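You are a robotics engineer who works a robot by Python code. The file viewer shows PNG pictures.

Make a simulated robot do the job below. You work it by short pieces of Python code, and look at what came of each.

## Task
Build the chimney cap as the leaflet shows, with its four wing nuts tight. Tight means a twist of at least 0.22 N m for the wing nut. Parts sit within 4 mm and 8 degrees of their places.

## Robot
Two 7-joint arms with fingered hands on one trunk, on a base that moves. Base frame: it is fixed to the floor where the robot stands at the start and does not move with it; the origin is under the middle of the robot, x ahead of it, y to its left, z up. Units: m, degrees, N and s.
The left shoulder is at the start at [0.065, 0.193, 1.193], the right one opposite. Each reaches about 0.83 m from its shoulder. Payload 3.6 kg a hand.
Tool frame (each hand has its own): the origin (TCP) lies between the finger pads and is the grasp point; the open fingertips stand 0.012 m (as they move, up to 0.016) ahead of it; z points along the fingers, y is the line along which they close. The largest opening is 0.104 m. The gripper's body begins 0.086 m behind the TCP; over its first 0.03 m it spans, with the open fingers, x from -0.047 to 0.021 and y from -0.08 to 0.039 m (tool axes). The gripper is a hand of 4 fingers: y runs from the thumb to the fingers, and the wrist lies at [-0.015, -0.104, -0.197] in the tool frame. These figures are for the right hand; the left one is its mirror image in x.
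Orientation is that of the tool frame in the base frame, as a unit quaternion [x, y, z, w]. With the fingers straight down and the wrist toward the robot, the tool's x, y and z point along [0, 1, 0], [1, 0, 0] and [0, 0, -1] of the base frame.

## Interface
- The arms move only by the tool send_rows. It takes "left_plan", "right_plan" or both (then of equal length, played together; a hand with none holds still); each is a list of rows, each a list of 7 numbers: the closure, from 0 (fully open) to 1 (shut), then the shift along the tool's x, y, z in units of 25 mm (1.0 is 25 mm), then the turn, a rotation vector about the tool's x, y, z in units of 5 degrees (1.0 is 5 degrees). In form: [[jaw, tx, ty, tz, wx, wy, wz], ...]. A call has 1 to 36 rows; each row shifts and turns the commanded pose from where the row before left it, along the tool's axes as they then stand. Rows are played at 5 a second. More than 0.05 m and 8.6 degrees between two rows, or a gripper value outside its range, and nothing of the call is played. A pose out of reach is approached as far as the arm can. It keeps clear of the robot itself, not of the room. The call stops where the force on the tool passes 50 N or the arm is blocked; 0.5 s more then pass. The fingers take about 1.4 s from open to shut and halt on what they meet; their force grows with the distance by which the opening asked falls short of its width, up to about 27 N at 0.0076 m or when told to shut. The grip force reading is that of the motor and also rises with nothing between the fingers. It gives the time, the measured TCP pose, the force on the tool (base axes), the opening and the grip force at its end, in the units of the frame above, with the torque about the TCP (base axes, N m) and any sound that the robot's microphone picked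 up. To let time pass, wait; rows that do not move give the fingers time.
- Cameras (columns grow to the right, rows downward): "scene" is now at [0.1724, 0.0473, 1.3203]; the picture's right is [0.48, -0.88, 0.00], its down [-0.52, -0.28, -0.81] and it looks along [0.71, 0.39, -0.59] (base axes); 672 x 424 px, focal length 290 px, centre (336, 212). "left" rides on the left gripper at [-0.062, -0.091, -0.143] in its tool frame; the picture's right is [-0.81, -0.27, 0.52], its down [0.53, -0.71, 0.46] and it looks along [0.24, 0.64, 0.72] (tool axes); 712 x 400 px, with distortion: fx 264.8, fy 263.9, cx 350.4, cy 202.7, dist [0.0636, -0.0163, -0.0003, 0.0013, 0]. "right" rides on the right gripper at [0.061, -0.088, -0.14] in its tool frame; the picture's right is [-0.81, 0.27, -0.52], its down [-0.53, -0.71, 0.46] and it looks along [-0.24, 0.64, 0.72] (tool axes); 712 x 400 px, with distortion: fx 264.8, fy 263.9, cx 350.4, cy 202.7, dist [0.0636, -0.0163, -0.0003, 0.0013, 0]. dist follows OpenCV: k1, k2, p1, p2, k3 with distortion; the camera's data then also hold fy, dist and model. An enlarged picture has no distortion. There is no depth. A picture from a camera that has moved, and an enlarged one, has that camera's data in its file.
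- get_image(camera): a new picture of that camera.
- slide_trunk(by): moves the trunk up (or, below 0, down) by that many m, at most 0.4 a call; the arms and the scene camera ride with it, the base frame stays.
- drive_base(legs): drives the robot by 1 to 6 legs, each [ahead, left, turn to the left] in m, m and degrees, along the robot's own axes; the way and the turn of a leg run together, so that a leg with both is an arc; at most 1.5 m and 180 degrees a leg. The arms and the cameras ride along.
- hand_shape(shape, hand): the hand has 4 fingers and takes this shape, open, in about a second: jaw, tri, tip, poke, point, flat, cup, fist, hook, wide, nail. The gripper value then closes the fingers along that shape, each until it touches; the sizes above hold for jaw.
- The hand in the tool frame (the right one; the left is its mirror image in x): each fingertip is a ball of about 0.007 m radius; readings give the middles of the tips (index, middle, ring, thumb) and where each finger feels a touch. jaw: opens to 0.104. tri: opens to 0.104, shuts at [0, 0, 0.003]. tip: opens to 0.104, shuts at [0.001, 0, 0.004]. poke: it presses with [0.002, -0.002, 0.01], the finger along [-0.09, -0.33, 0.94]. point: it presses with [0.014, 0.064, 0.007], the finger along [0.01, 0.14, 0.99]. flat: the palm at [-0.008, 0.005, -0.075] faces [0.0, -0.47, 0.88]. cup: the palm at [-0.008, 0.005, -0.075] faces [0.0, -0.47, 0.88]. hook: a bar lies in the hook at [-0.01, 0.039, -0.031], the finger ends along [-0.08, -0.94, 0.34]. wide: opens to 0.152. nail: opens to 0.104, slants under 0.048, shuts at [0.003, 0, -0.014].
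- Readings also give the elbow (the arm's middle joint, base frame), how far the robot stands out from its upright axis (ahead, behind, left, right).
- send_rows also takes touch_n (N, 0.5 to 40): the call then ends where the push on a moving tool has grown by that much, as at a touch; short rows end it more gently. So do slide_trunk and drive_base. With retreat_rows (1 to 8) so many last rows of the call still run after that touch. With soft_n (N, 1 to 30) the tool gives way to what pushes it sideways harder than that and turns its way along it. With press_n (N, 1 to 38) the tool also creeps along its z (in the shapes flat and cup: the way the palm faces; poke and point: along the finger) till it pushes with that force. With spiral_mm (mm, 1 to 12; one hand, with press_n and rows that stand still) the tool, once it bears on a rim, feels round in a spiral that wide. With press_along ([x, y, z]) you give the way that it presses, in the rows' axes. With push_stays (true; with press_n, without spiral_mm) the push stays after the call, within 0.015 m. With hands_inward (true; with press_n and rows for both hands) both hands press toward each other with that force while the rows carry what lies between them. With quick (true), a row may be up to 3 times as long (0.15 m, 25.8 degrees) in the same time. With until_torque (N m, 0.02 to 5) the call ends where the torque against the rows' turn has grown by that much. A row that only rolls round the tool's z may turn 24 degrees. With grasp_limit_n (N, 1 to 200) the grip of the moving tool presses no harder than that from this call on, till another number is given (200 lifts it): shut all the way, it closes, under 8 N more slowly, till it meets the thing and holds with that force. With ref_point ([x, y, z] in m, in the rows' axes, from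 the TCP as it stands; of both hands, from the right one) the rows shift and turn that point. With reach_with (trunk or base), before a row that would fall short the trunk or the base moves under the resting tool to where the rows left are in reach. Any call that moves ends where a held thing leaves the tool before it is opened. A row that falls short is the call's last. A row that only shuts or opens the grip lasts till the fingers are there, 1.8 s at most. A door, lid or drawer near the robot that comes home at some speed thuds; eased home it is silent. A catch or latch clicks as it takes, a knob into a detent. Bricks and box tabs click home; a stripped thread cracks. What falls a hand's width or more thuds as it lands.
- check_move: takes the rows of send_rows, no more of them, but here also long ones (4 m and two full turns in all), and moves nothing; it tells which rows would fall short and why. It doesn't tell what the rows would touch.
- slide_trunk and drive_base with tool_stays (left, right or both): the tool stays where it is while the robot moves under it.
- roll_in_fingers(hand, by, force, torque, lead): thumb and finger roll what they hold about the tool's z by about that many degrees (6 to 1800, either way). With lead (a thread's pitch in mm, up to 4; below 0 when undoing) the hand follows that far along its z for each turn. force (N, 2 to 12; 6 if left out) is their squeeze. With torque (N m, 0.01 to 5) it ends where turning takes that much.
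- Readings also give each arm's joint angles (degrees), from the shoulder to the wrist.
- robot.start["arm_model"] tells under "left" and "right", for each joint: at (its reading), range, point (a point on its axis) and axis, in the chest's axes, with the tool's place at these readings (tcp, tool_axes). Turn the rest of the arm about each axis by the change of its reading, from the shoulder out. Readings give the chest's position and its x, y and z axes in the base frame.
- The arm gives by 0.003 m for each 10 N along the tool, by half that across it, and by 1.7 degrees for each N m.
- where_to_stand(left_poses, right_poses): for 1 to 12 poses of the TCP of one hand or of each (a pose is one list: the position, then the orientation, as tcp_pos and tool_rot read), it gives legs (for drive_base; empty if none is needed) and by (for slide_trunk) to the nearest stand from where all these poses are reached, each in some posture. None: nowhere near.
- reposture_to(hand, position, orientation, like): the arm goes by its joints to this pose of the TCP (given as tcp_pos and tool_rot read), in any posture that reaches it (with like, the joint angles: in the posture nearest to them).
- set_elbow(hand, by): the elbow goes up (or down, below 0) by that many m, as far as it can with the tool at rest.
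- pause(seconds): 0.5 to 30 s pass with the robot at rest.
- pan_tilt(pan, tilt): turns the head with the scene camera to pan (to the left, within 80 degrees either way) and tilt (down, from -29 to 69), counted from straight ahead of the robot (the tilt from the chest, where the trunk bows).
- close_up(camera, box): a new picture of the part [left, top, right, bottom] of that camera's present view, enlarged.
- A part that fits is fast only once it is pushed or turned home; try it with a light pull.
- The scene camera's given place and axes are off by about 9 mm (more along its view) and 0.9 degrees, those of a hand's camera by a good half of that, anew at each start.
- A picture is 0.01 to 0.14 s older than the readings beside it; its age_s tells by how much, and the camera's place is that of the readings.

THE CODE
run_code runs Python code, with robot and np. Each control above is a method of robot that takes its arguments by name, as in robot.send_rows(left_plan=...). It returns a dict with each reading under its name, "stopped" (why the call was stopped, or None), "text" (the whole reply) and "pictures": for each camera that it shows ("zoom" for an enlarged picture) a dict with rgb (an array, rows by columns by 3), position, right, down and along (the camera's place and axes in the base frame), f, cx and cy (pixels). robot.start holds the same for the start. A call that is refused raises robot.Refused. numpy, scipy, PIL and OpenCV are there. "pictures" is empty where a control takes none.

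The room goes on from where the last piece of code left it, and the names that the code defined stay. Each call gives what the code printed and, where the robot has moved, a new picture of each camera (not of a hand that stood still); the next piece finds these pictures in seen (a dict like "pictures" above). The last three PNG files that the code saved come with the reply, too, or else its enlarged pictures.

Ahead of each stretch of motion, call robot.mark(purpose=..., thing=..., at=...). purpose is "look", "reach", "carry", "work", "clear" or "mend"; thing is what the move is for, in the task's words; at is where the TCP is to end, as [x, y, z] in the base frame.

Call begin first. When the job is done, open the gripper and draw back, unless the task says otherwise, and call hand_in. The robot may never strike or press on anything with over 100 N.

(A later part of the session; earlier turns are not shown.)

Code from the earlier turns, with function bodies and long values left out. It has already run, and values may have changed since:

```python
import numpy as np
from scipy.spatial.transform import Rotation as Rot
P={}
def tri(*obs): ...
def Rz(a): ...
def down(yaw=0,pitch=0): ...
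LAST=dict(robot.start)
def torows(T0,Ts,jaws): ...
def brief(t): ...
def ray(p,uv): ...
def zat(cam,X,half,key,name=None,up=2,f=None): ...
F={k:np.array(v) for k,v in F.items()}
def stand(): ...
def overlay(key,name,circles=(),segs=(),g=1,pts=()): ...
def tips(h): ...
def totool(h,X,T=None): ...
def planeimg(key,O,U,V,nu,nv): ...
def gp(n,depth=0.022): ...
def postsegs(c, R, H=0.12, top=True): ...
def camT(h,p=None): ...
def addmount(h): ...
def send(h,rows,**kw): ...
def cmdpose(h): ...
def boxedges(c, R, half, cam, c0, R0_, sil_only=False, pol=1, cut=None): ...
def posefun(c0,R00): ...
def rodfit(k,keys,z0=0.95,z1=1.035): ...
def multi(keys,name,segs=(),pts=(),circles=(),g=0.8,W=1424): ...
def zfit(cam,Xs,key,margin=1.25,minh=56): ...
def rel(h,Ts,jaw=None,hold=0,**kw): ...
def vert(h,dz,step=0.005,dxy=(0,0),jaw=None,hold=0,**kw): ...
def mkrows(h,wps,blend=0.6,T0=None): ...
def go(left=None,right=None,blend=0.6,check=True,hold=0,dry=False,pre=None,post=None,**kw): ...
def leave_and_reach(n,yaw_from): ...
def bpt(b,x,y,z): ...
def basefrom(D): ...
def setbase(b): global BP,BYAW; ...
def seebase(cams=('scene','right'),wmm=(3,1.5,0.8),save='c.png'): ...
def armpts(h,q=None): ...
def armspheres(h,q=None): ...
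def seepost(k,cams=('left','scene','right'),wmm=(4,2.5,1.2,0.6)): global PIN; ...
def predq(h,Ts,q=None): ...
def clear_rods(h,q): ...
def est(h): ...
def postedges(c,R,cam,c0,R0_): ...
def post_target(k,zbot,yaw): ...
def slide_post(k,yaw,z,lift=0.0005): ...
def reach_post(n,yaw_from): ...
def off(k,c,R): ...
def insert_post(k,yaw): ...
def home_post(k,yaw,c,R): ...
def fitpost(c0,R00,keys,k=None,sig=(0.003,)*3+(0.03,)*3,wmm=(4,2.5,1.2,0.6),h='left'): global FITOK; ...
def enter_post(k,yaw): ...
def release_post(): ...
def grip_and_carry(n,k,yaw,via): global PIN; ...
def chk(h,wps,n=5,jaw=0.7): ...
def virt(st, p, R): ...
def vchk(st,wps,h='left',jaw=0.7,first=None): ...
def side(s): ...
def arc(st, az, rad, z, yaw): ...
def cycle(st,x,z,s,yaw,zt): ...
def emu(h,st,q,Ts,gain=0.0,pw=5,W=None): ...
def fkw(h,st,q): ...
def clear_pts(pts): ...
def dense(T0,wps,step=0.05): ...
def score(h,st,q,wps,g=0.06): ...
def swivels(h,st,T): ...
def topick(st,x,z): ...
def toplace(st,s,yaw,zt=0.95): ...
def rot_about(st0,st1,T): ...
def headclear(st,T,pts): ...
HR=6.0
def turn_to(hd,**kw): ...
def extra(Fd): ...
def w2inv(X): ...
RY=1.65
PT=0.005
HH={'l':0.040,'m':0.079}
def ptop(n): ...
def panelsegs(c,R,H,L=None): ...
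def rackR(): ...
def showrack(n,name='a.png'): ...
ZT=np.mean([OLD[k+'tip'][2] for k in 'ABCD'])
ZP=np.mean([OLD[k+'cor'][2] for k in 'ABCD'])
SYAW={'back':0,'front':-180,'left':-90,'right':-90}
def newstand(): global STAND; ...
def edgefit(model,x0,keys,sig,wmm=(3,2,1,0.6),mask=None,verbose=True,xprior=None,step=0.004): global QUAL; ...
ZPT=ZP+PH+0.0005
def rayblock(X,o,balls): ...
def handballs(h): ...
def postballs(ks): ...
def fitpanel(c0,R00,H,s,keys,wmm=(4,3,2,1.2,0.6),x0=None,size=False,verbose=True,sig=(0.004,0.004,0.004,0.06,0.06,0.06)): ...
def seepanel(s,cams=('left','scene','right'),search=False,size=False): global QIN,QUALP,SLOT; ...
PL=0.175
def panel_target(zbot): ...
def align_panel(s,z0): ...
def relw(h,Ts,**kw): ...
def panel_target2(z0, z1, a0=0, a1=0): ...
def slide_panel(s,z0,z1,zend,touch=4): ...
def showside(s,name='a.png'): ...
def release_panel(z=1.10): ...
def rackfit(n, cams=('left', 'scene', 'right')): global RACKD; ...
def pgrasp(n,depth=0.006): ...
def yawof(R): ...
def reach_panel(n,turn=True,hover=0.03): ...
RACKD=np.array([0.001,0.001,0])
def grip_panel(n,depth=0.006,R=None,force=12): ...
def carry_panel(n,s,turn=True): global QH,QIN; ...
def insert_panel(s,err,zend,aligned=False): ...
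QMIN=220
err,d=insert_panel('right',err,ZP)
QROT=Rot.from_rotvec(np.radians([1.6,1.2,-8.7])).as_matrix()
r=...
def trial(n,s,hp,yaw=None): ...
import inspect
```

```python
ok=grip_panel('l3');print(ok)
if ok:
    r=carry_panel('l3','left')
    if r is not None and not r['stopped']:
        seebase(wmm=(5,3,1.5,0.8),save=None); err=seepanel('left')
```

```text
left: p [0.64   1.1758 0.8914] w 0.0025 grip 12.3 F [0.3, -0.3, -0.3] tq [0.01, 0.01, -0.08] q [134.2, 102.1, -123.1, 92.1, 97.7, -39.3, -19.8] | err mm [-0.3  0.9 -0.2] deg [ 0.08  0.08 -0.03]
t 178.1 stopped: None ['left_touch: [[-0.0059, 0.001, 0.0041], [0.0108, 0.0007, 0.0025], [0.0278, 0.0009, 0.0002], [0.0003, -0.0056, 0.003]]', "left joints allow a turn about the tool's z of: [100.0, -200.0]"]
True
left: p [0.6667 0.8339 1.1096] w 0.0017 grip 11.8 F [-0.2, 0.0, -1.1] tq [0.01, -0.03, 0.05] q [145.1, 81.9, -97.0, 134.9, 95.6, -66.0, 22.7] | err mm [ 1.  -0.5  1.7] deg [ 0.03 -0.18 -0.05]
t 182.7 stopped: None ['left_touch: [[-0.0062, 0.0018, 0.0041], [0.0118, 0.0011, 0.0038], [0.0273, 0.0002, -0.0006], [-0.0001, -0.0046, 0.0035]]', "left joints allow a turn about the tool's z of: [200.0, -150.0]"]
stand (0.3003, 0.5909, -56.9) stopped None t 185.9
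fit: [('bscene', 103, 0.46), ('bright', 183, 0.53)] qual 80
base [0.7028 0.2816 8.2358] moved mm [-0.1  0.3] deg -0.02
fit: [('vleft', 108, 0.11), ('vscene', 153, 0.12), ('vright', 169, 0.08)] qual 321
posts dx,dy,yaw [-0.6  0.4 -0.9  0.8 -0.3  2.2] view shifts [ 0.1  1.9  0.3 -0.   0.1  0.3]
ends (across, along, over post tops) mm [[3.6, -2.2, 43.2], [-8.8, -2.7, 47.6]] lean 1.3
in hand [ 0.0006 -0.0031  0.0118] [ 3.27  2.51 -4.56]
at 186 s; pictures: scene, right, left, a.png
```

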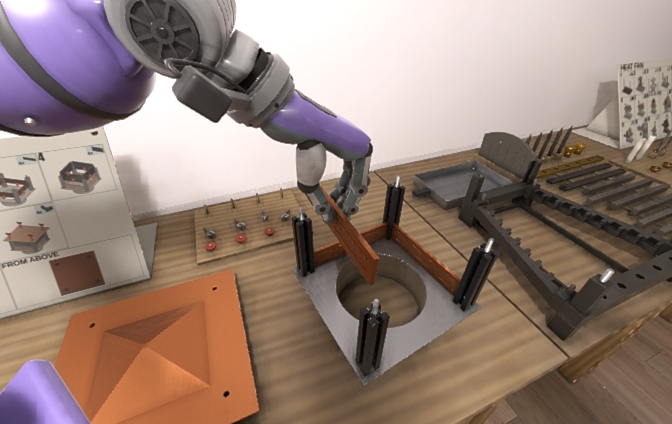

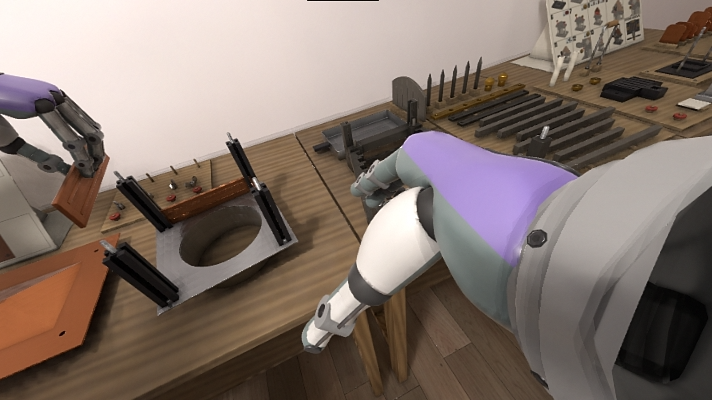

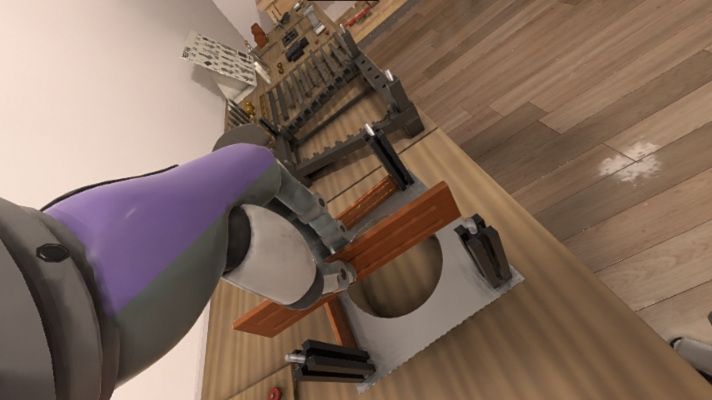

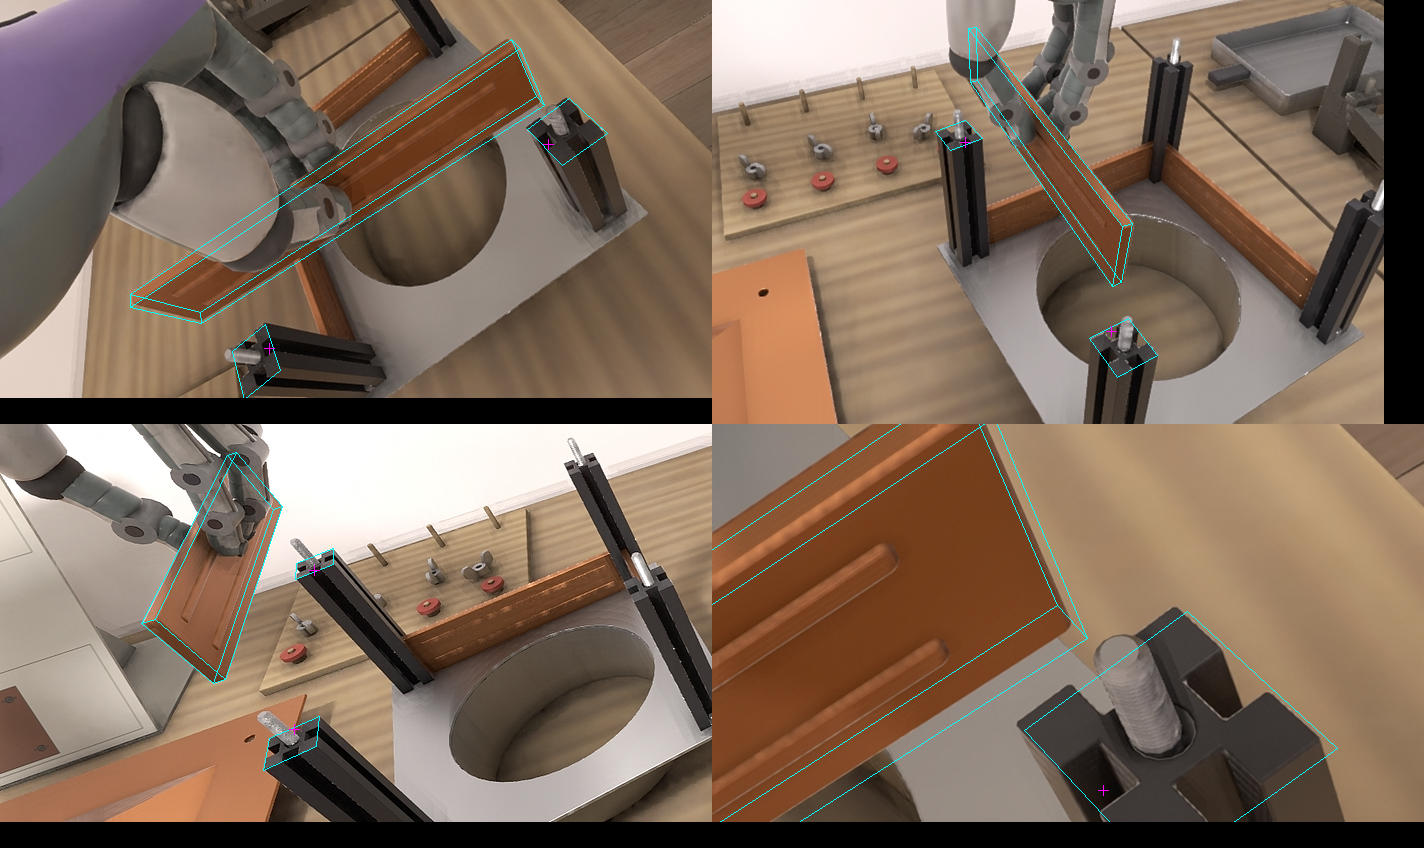

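```python
err,d=insert_panel('left',err,ZP);print(err,d)
if d is not None: showside('left','b.png')
```

```text
emu margin 3 clear 0.098
left: p [0.6888 0.3743 1.0683] w 0.0014 grip 11.5 F [0.2, -0.5, 0.0] tq [0.01, -0.01, 0.01] q [139.4, 86.1, -99.9, 139.1, 86.0, -60.3, 27.7] | err mm [-0.6  1.2 -0.9] deg [ 0.11 -0.22 -0.1 ]
t 187.5 stopped: None ['left_touch: [[-0.0069, 0.0025, 0.0045], [0.0101, 0.0015, 0.004], [0.0271, 0.0, -0.0008], [0.0001, -0.0033, 0.0031]]', "left joints allow a turn about the tool's z of: [210.0, -10.0]"]
fit: [('vleft', 86, 0.16), ('vscene', 109, 0.08), ('vright', 154, 0.12)] qual 267
posts dx,dy,yaw [-0.7  0.2 -0.8  0.4  0.5  7.3] view shifts [-0.3  1.4  0.5 -0.1  0.2  0.3]
ends (across, along, over post tops) mm [[1.0, -0.0, 4.9], [-1.3, -0.1, 2.9]] lean -0.2
in hand [ 0.0005 -0.0025  0.0115] [ 3.04  1.73 -3.91]
left: p [0.6863 0.3742 1.0635] w 0.0011 grip 11.9 F [-0.9, 0.3, -1.7] tq [-0.03, 0.0, 0.0] q [138.9, 85.0, -100.0, 141.1, 81.7, -61.8, 31.2] | err mm [-1.6  1.  -0.2] deg [-0.07  0.31  0.08]
t 189.0 stopped: None ['left_touch: [[-0.0066, 0.0021, 0.0047], [0.0102, 0.0007, 0.0047], [0.0265, 0.0002, -0.0003], [0.0002, -0.0032, 0.0034]]', "left joints allow a turn about the tool's z of: [210.0, -10.0]"]
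fit: [('vleft', 94, 0.14), ('vscene', 97, 0.12), ('vright', 134, 0.09)] qual 244
posts dx,dy,yaw [-0.7  0.2 -1.  -0.2  0.2  7.5] view shifts [-0.4  1.5  0.4  0.   0.1  0.4]
ends (across, along, over post tops) mm [[-0.6, -0.4, -4.6], [1.6, -0.5, 1.4]] lean 0.1
in hand [ 0.0004 -0.0029  0.0114] [ 3.25  1.69 -4.52]
left: p [0.6866 0.3741 1.0632] w 0.0011 grip 11.7 F [0.0, -0.3, -1.5] tq [0.03, 0.0, 0.01] q [138.8, 85.1, -100.0, 141.3, 81.4, -61.6, 30.7] | err mm [-1.2  1.4 -0.1] deg [ 0.04 -0.36  0.2 ]
t 189.5 stopped: None ['left_touch: [[-0.0066, 0.0019, 0.0045], [0.0094, 0.0013, 0.004], [0.0275, 0.0, -0.0012], [-0.0003, -0.0042, 0.0032]]', "left joints allow a turn about the tool's z of: [210.0, -10.0]"]
fit: [('vleft', 96, 0.18), ('vscene', 96, 0.06), ('vright', 141, 0.08)] qual 249
posts dx,dy,yaw [-0.6  0.2 -1.2 -0.2  0.2  7.2] view shifts [-0.9 -0.   0.5 -0.1  0.1  0.4]
ends (across, along, over post tops) mm [[-0.5, -0.1, -4.9], [1.0, -0.2, 1.9]] lean -0.0
in hand [ 0.0005 -0.0013  0.0116] [ 3.21  1.42 -4.83]
left: p [0.688  0.3754 0.9458] w 0.0012 grip 11.7 F [0.0, -1.2, 1.7] tq [0.0, 0.0, 0.02] q [120.2, 85.6, -109.9, 139.4, 57.8, -43.9, 35.3] | err mm [-0.8  0.9  3.6] deg [ 0.08  0.29 -0.28]
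t 195.6 stopped: stopped in row 26 (left hand): the force on the tool changed by as much as was asked; the commanded pose now lies on the row's line, as far along as the tool got ['left_touch: [[-0.0069, 0.0017, 0.004], [0.0101, 0.0013, 0.0036], [0.0274, 0.0006, -0.0006], [0.0, -0.0044, 0.003]]', "left joints allow a turn about the tool's z of: [210.0, -10.0]", "stopped in row 26 (left hand): the force on the tool changed by as much as was asked; the commanded pose now lies on the row's line, as far along as the tool got"]
lower edge over its seat, mm 1.8
[[-0.4898 -0.0739 -4.8523]
 [ 0.9741 -0.2121  1.9448]] 0.0018269181830057324
at 196 s; pictures: scene, left, a.png, b.png
```

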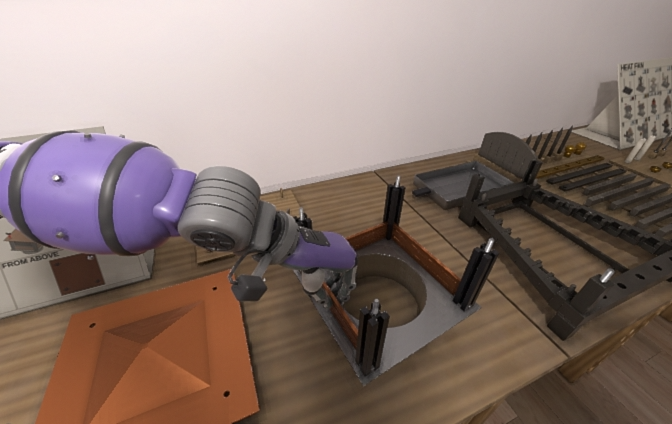

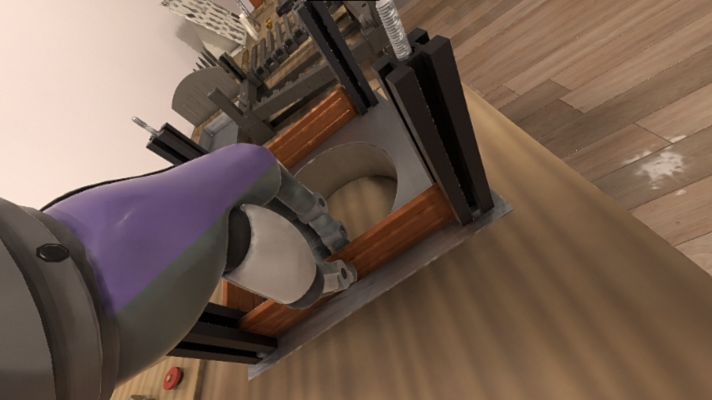

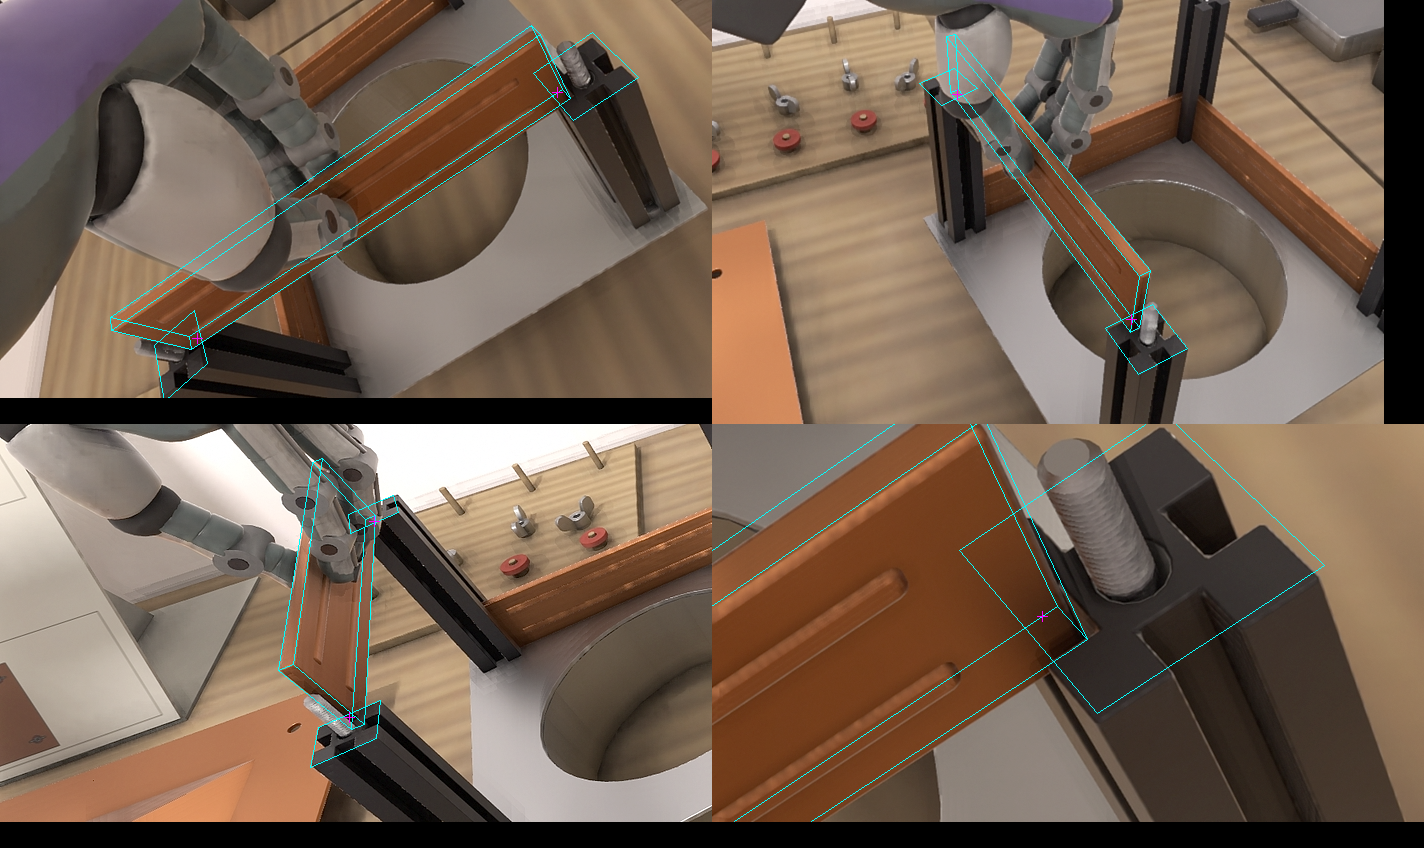

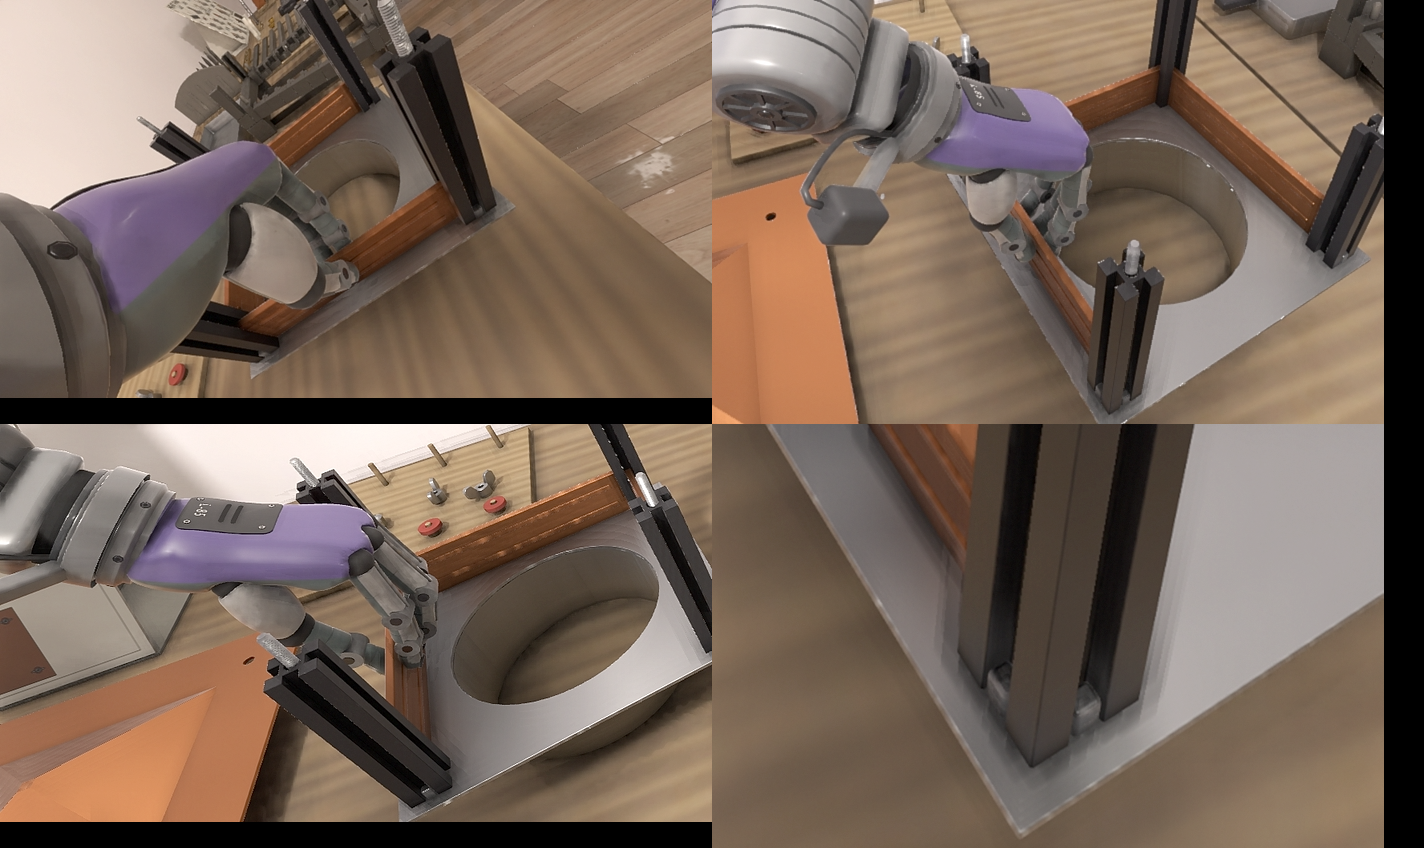

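```python
T=est('left')
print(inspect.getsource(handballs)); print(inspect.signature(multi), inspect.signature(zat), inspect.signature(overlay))
c=T[0]+T[1]@[0.01,0.02,-0.035]
zat('right',c,45,'k1');zat('scene',c,45,'k2')
pts=[T[0]+T[1]@[x,y,z] for x in (-0.006,0.028) for (y,z) in ((0.041,-0.035),(0.007,0.004))]
multi(['k1','k2'],'a.png',[],pts=pts)
```

```text
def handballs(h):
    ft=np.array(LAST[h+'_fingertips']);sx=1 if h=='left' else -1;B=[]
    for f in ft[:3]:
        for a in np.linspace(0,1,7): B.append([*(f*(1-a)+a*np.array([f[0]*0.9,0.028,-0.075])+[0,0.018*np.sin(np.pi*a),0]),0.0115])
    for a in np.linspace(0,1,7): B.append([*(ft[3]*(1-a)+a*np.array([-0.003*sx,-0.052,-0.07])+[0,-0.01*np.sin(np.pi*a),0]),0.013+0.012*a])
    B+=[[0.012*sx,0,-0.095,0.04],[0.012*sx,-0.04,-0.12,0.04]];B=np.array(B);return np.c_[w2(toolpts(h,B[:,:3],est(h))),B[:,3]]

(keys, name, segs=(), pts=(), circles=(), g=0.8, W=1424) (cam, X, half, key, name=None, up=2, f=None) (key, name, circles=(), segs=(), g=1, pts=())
at 196 s; pictures: a.png
```

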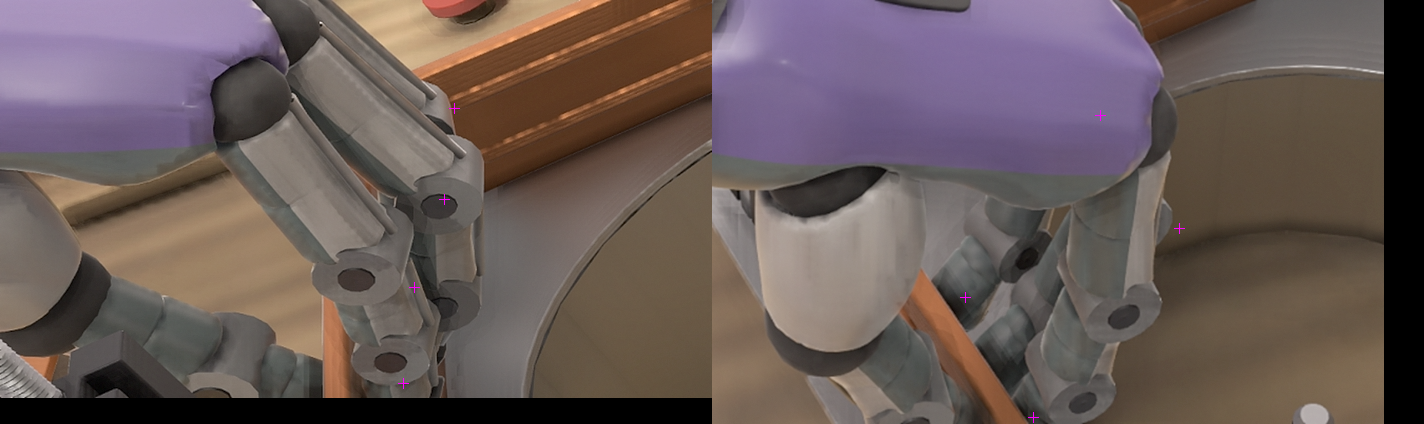

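```python
for k in ('k1','k2'): print(P(k)['rgb'].shape if callable(P) else P[k]['rgb'].shape)
```

```text
(398, 712, 3)
(424, 672, 3)
at 196 s; pictures: none, as the robot has not moved
```

```python
T=est('left')
for nm,a,b in (('ringPIP',(356,279),(1124-712,317)),('ringDIP',(391,362),(1085-712,402))):
    X,e=tri(('k1',a),('k2',b));print(nm,(T[1].T@(w2inv(X)-T[0])*1000).round(1),(e*1000).round(1))
for nm,a in (('midPIP',(439,206)),('midDIP',(443,306))):
    o,d=ray('k1',a);o=T[1].T@(w2inv(o)-T[0]);d=T[1].T@d
    for x in (0.017,0.019): print(nm,((o+d*(x-o[0])/d[0])*1000).round(1))
print(RY)
```

```text
ringPIP [ 18.2  -2.2 -57.4] [2.2 2.2]
ringDIP [ 19.7  -6.8 -46.1] [2.2 2.2]
midPIP [ 17.   11.4 -64.2]
midPIP [ 19.   10.4 -63.2]
midDIP [ 17.    4.3 -53.4]
midDIP [ 19.    3.3 -52.3]
1.65
at 196 s; pictures: none, as the robot has not moved
```

```python
print(P['k1'].get('up'),P['k2'].get('up'))
u2=lambda a:(a[0]*2,a[1]*2)
for nm,a,b in (('ringPIP',(356,279),(1124-712,317)),('ringDIP',(391,362),(1085-712,402))):
    X,e=tri(('k1',u2(a)),('k2',u2(b)));print(nm,(T[1].T@(w2inv(X)-T[0])*1000).round(1),(e*1000).round(1))
for nm,a in (('midPIP',(439,206)),('midDIP',(443,306)),('mid PIP outer',(484,185))):
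    o,d=ray('k1',u2(a));o=T[1].T@(w2inv(o)-T[0]);d=T[1].T@d
    for x in (0.017,0.019): print(nm,((o+d*(x-o[0])/d[0])*1000).round(1))
o,d=ray('k2',u2((1026-712,257)));o=T[1].T@(w2inv(o)-T[0]);d=T[1].T@d;print('indexDIP?',((o+d*(0.001-o[0])/d[0])*1000).round(1))
```

```text
2 2
ringPIP [-18.3  22.3 -33.4] [0.2 0.2]
ringDIP [-16.5  14.   -9.7] [0.1 0.1]
midPIP [ 17.   28.8 -20.2]
midPIP [ 19.   27.9 -19. ]
midDIP [17.  13.8  4.7]
midDIP [19.  12.8  6. ]
mid PIP outer [ 17.   39.  -20.5]
mid PIP outer [ 19.   38.2 -19.3]
indexDIP? [  1.   11.  -36.1]
at 196 s; pictures: none, as the robot has not moved
```

```python
for nm,a,xs in (('midPIP',(439,206),(-0.001,0.001,0.003)),('midDIP',(443,306),(0.001,)),('mid PIP outer near',(476,215),(0.001,)),('mid outer far',(484,160),(0.019,)),('ring outer far',(452,105),(0.036,))):
    o,d=ray('k1',u2(a));o=T[1].T@(w2inv(o)-T[0]);d=T[1].T@d
    for x in xs: print(nm,((o+d*(x-o[0])/d[0])*1000).round(1))
print(LAST['left_fingertips'])
print([k for k in P.keys()])
```

```text
midPIP [ -1.   36.9 -31.1]
midPIP [  1.   36.  -29.9]
midPIP [  3.   35.1 -28.7]
midDIP [ 1.  21.6 -5.9]
mid PIP outer near [  1.   40.3 -24.1]
mid outer far [ 19.   41.9 -25.2]
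ring outer far [ 36.   37.8 -31.6]
[[-0.006, 0.0066, 0.0037], [0.0109, 0.0058, 0.0046], [0.0275, 0.0051, -0.0001], [-0.0002, -0.0082, 0.0017]]
['L0', 'R0', 'L1', 'S0', 'S1', 's', 'l', 'r', 'S2', 'L2', 'S3', 'S4', 'L3', 'S5', 't', 't2', 's0a', 's0b', 's0c', 's0d', 'l0a', 'l0b', 'l0c', 'r0a', 'r0b', '_t', 'f1', 'f2', 'f3', 'wl', 'ws', 'wr', 't3', 'vleft', 'vscene', 'vright', 'vz', 'bscene', 'bright', 'u0', 'u1', 'u2', 'u3', 'k1', 'k2', 'k3', 'k4']
at 196 s; pictures: none, as the robot has not moved
```

```python
def pgraspR(n,R,depth=0.006): return ptop(n)+RACKD-[0,0,depth+0.003]-R@[0.001,-0.002,0.003]
def reach_panel2(n,R,turn=True,hover=0.03,jaw=0.85):
    g=pgraspR(n,R)
    robot.mark(purpose='reach',thing='lower panel' if n[0]=='l' else 'mesh panel',at=g.tolist())
    if turn:
        r=turn_to(HR);newstand()
        if r['stopped']: return
    st=stand();y0=yawof(est('left')[1]);y0=y0-360 if y0>120 else y0
    w=[(*arc(st,45,0.42,1.08,y0*0.4),0.85,jaw),(g+[0,0,0.09],R,0.75),(g+[0,0,hover],R,0.4)]
    r=go(left=w)
    if r: rackfit(n)
    return r
R20=down(RY,20)
r=release_panel()
if r and not r['stopped']:
    seebase(wmm=(5,3,1.5,0.8),save='b.png')
    r=reach_panel2('l4',R20,hover=0.025)
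```

```text
left: p [0.6883 0.375  1.0984] w 0.0196 grip 0.0 F [-0.8, 1.2, 0.3] tq [0.03, 0.0, 0.02] q [135.2, 84.5, -88.6, 137.7, 91.0, -65.5, 27.1] | err mm [ 0.1  0.8 -1.6] deg [ 0.01  0.01 -0.05]
t 198.7 stopped: None ["left joints allow a turn about the tool's z of: [200.0, -20.0]"]
fit: [('bscene', 111, 0.4), ('bright', 185, 0.68)] qual 72
base [0.7027 0.2812 8.2157] moved mm [-0.1 -0.4] deg -0.02
stand (0.2984, 0.5888, 6.5) stopped None t 201.7
left: p [0.6824 1.1753 0.9167] w 0.0145 grip 0.1 F [0.8, -0.1, 0.0] tq [0.01, 0.01, -0.01] q [132.2, 103.2, -126.1, 92.5, 124.4, -17.7, -45.4] | err mm [ 0.3 -0.8 -0.4] deg [ 0.02 -0.03  0.08]
t 205.4 stopped: None ["left joints allow a turn about the tool's z of: [130.0, 0.0]"]
fit: [('vleft', 52, 0.17), ('vscene', 61, 0.42), ('vright', 85, 0.7)] qual 55
rack reads off by mm [-0.6  1.3  0. ]
at 205 s; pictures: scene, right, left, b.png, a.png
```

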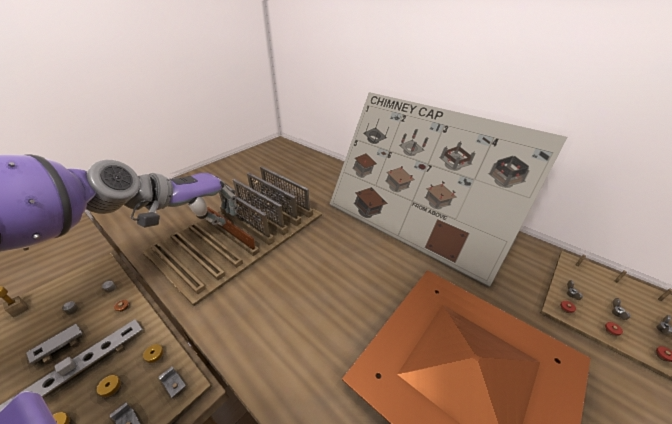

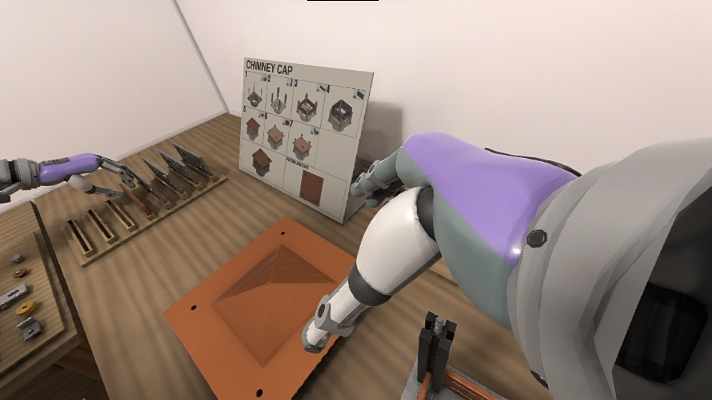

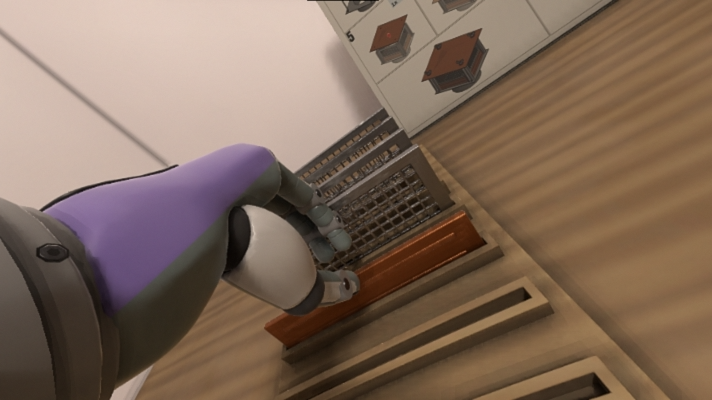

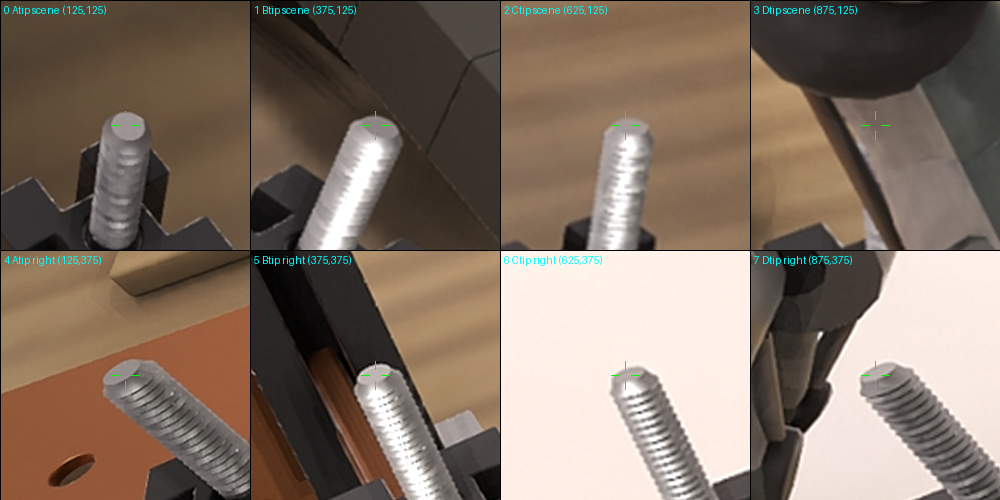

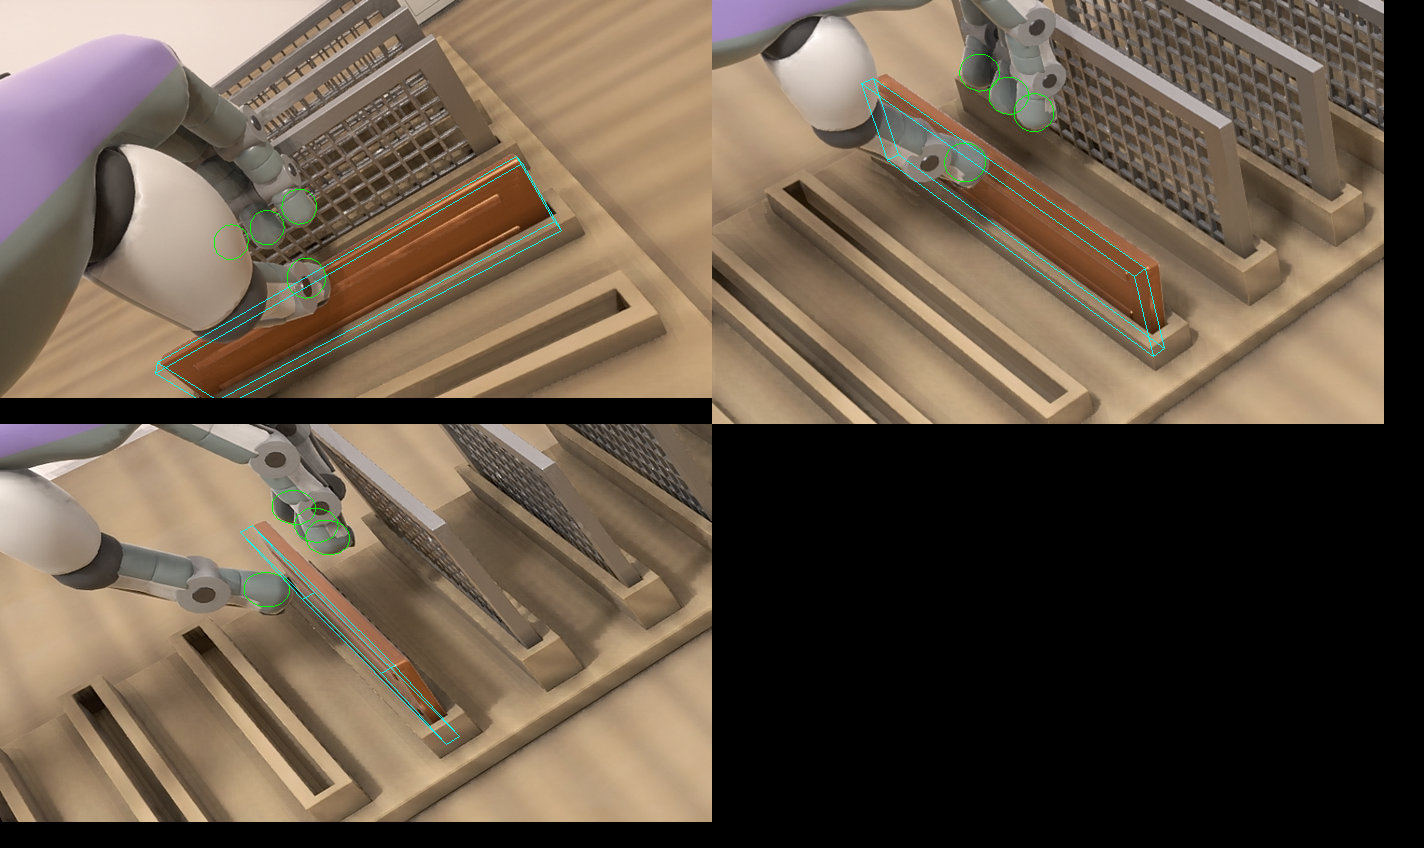

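```python
def rackfit1(n,keys=('vleft','vscene','vright'),starts=(-0.004,0,0.004),H=None,size=False):
    H=HH[n[0]] if H is None else H;balls=handballs('left');R=rackR();best=None;h=H-0.014
    for s0 in starts:
        c0=ptop(n)+RACKD+[s0,0,0]
        def model(x,cam,xs):
            Rr=R@Rot.from_rotvec([x[3],0,0]).as_matrix();Rr=Rz(np.degrees(x[4]))@Rr;c=c0+x[:3]-Rr[:,2]*h/2
            return [e for e in boxedges(c,Rr,np.array([PL,PT,h])/2,cam,c0-[0,0,h/2],R,sil_only=True,pol=0) if max(e[0][2],e[1][2])>c[2]]
        x=edgefit(model,np.zeros(5),list(keys),np.array([0.004,0.004,0.0015,0.1,0.02]),(4,3,1.5,1),lambda X,p,o:rayblock(X,o,balls))
        if best is None or QUAL>best[0]: best=(QUAL,c0+x[:3],x[3],x[4])
    Rr=Rz(np.degrees(best[3]))@R@Rot.from_rotvec([best[2],0,0]).as_matrix()
    print(n,'top',best[1].round(4),'off nominal mm',((best[1]-ptop(n))*1000).round(1),'lean',round(np.degrees(best[2]),1),'yaw',round(np.degrees(best[3]),2),'q',round(best[0]))
    return best[1],Rr
t4,R4=rackfit1('l4');tm,Rm=rackfit1('m1')
multi(['vleft','vscene','vright'],'a.png',panelsegs(t4-R4[:,2]*HH['l']/2,R4,HH['l'])+panelsegs(tm-Rm[:,2]*HH['m']/2,Rm,HH['m']),circles=[(q,0.007) for q in tips('left')])
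```

```text
fit: [('vleft', 26, 0.2), ('vscene', 22, 0.24), ('vright', 36, 0.27)] qual 38
fit: [('vleft', 27, 0.03), ('vscene', 13, 0.2), ('vright', 39, 0.09)] qual 56
fit: [('vleft', 26, 0.22), ('vscene', 49, 0.48), ('vright', 44, 0.06)] qual 71
l4 top [0.6849 1.175  0.8993] off nominal mm [ 4.2 -0.7  1.6] lean 5.5 yaw -0.0 q 71
fit: [('vleft', 36, 0.07), ('vscene', 22, 0.18), ('vright', 51, 0.1)] qual 97
fit: [('vleft', 37, 0.07), ('vscene', 39, 1.0), ('vright', 59, 0.13)] qual 75
fit: [('vleft', 37, 0.07), ('vscene', 40, 1.0), ('vright', 59, 0.13)] qual 75
m1 top [0.7191 1.1784 0.9383] off nominal mm [-4.8  1.4  1.9] lean 1.1 yaw -0.27 q 97
at 205 s; pictures: a.png
```

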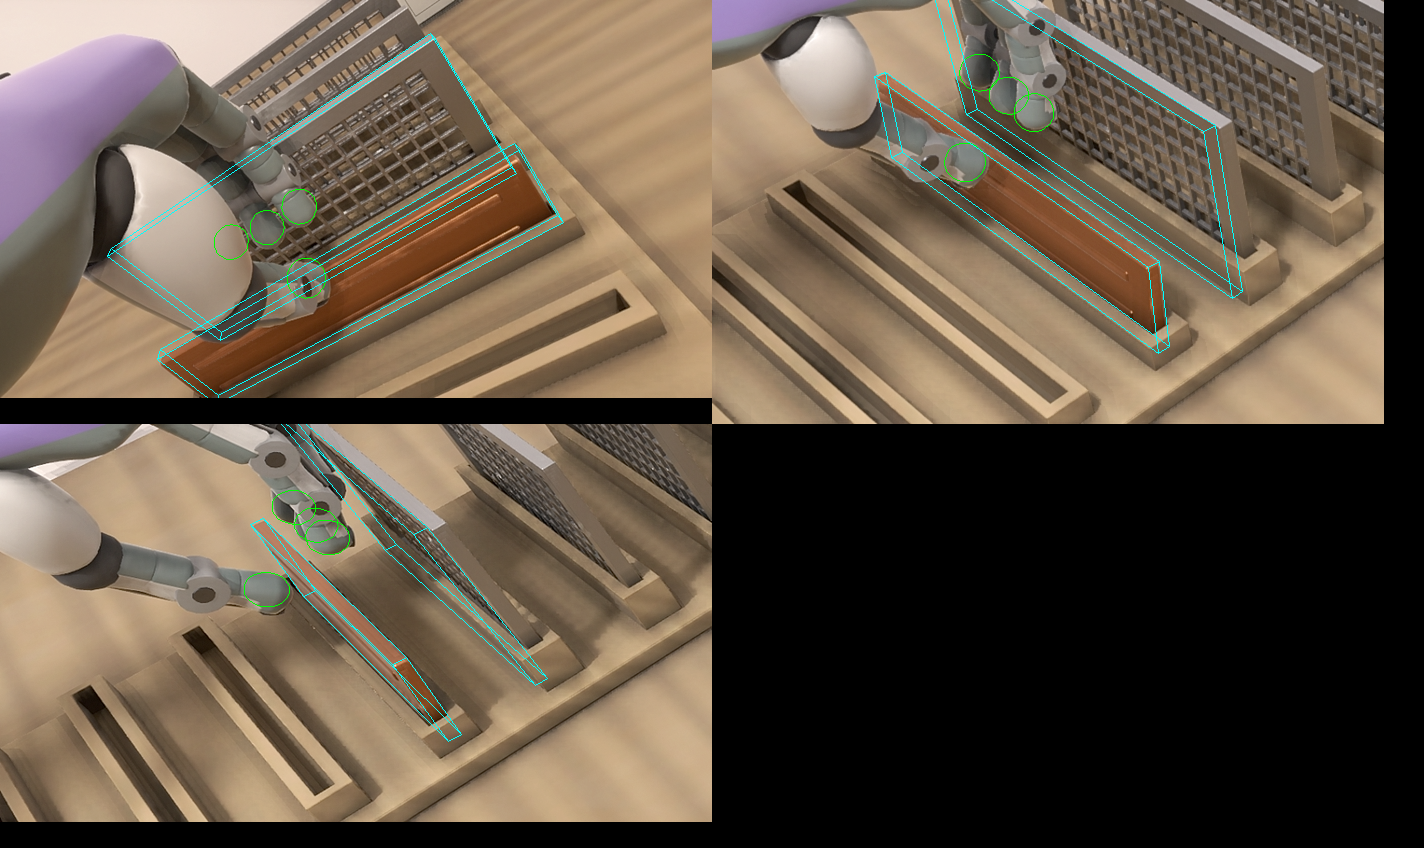

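```python
print(P['vscene']['up'],P['vright']['up'])
def T2(a,b,k1='vscene',k2='vright',o1=(712,0),o2=(0,424)):
    return tri((k1,((a[0]-o1[0])*P[k1]['up'],(a[1]-o1[1])*P[k1]['up'])),(k2,((b[0]-o2[0])*P[k2]['up'],(b[1]-o2[1])*P[k2]['up'])))
for nm,a,b in (('l4R',(1154,265),(401,661)),('l4L',(883,77),(259,523)),('m1R',(1226,126),(437,526)),('m2R',(1317,68),(547,466)),('index',(1034,112),(331,540)),('thumb',(966,163),(269,591))):
    X,e=T2(a,b);print(nm,X.round(4),(e*1000).round(1),F.get(nm))
print(tips('left'))
zfit('right',[F['l4R'],F['m1R']]+list(tips('left')),'k1',margin=1.3);zfit('scene',[F['l4R'],F['m1R']]+list(tips('left')),'k2',margin=1.3)
multi(['k1','k2'],'a.png',circles=[(q,0.007) for q in tips('left')],pts=[F['l4R'],F['m1R']])
```

```text
2 2
l4R [0.6877 1.0881 0.8988] [0.1 0.1] [0.6833 1.0894 0.8976]
l4L [0.6826 1.2607 0.8991] [0.1 0.1] [0.6782 1.262  0.8977]
m1R [0.7262 1.0882 0.9381] [0.2 0.2] [0.7266 1.0901 0.9364]
m2R [0.7695 1.0909 0.9376] [0.4 0.4] [0.7692 1.0914 0.9365]
index [0.6983 1.1719 0.9167] [0.6 0.6] None
thumb [0.6699 1.1753 0.9084] [0.1 0.1] None
[[0.6977 1.17   0.9185]
 [0.6977 1.1871 0.9177]
 [0.6961 1.2027 0.9218]
 [0.6696 1.1748 0.9093]]
at 205 s; pictures: a.png
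```

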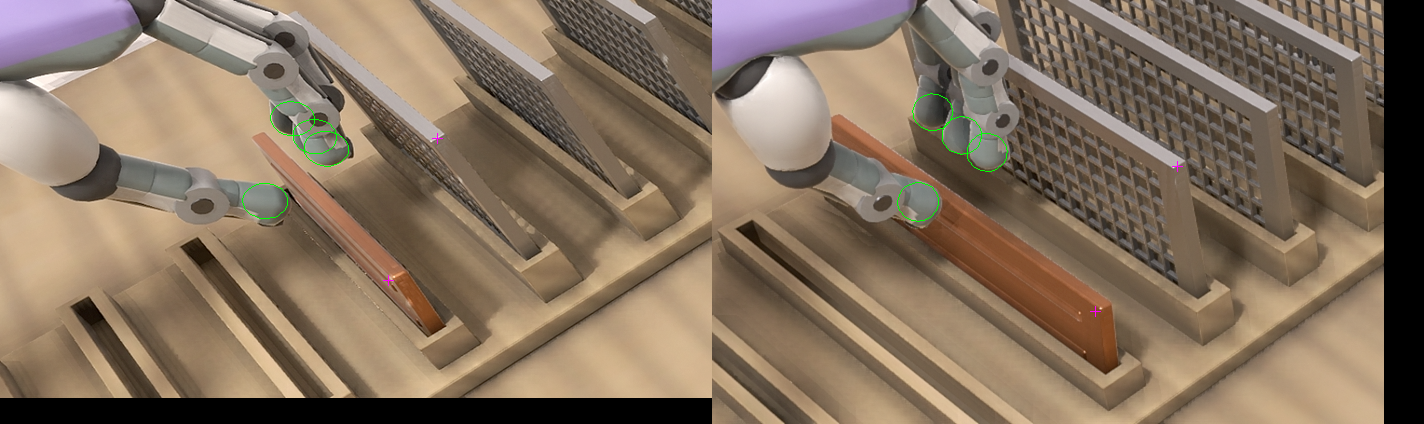

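```python
T=est('left');g=np.r_[T[0][:2],0.8917]
r=rel('left',[(g+[0,0,z],R20) for z in (0.020,0.015,0.010,0.005,0.0)],touch_n=3)
if not r['stopped']:
    r=send('left',[[1.0,0,0,0,0,0,0]],grasp_limit_n=9)
    zfit('right',[F['l4R'],F['m1R']]+list(tips('left')),'k1',margin=1.3);zfit('scene',[F['l4R'],F['m1R']]+list(tips('left')),'k2',margin=1.3)
    multi(['k1','k2'],'a.png',circles=[(q,0.007) for q in tips('left')],pts=[F['l4R'],F['m1R']])
```

```text
left: p [0.6837 1.1766 0.8913] w 0.0145 grip 0.1 F [0.7, 0.1, 0.2] tq [-0.05, 0.0, 0.03] q [139.3, 102.0, -136.7, 90.2, 132.7, -15.2, -54.5] | err mm [ 1.8  0.2 -0.4] deg [ 0.02 -0.03  0.08]
t 206.8 stopped: None ["left joints allow a turn about the tool's z of: [30.0, 0.0]"]
left: p [0.6812 1.1764 0.8915] w 0.0012 grip 8.8 F [-1.3, 0.4, -0.4] tq [0.02, 0.02, 0.0] q [139.2, 102.1, -136.6, 90.2, 132.6, -15.2, -54.4] | err mm [-0.7 -0.  -0.2] deg [ 0.02 -0.03  0.08]
t 207.9 stopped: None ['left_mean force: [-0.42, -0.15, 0.2]', 'left_touch: [[-0.006, 0.0022, 0.0018], [0.0108, 0.0027, 0.0016], [0.0277, 0.0043, -0.002], [0.0001, -0.0051, 0.0046]]', 'right_mean force: [0.1, 0.07, 0.03]', "left joints allow a turn about the tool's z of: [30.0, 0.0]"]
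at 208 s; pictures: scene, left, a.png
```

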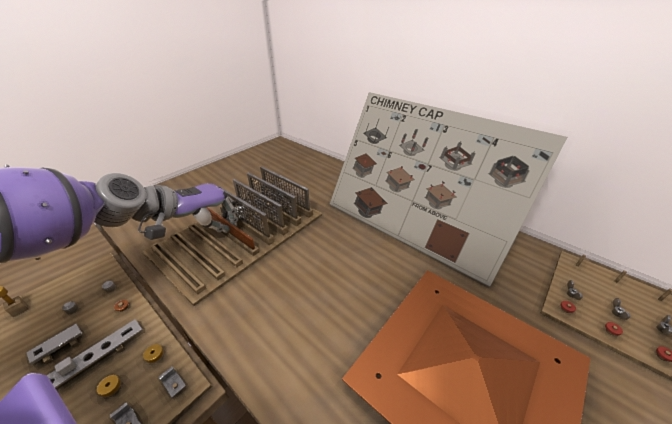

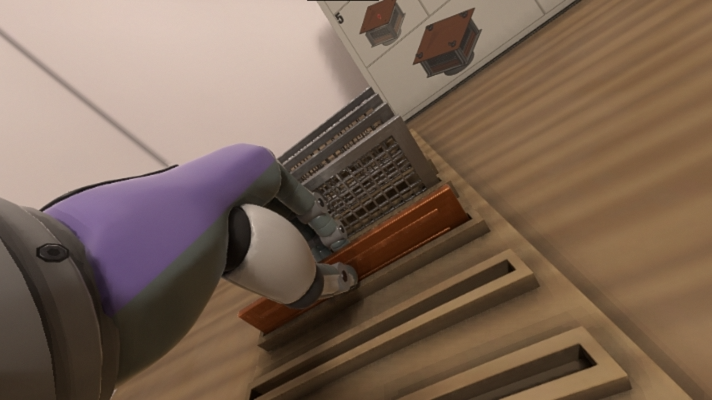

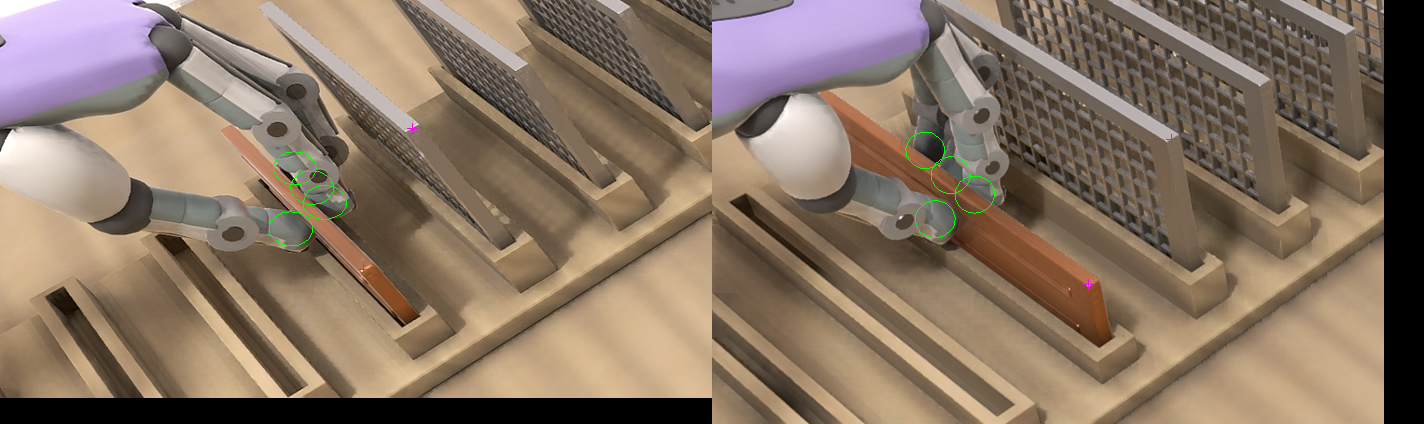

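```python
T=est('left');QH=HH['l']
robot.mark(purpose='carry',thing='lower panel',at=(side('front')+[0,0,ZP+0.034]).tolist())
r=go(left=[(T[0]+[0,0,0.025],T[1],0.2),(T[0]+[-0.004,-0.005,0.10],T[1],0.6)],grasp_limit_n=12)
T=est('left');c=T[0]+[0,0,-0.013]
ext=[c+[0,a*0.09,b*0.03] for a in (-1,1) for b in (-1,1)]
for cam in ('left','scene','right'): zfit(cam,ext,'v'+cam,margin=1.2)
multi(['vleft','vscene','vright'],'a.png',panelsegs(c,rackR(),QH))
```

```text
left: p [0.6802 1.1703 0.9926] w 0.0012 grip 11.7 F [-0.7, 0.2, -1.0] tq [0.01, 0.01, 0.0] q [122.5, 106.7, -104.5, 98.9, 108.8, -27.8, -26.3] | err mm [ 1.3 -0.6  0.3] deg [ 0.12 -0.07  0.1 ]
t 209.9 stopped: None ['left_touch: [[-0.006, 0.0038, 0.0036], [0.0102, 0.0006, 0.0034], [0.0256, 0.0008, -0.0019], [0.0, -0.0035, 0.004]]', "left joints allow a turn about the tool's z of: [150.0, 0.0]"]
at 210 s; pictures: scene, left, a.png
```

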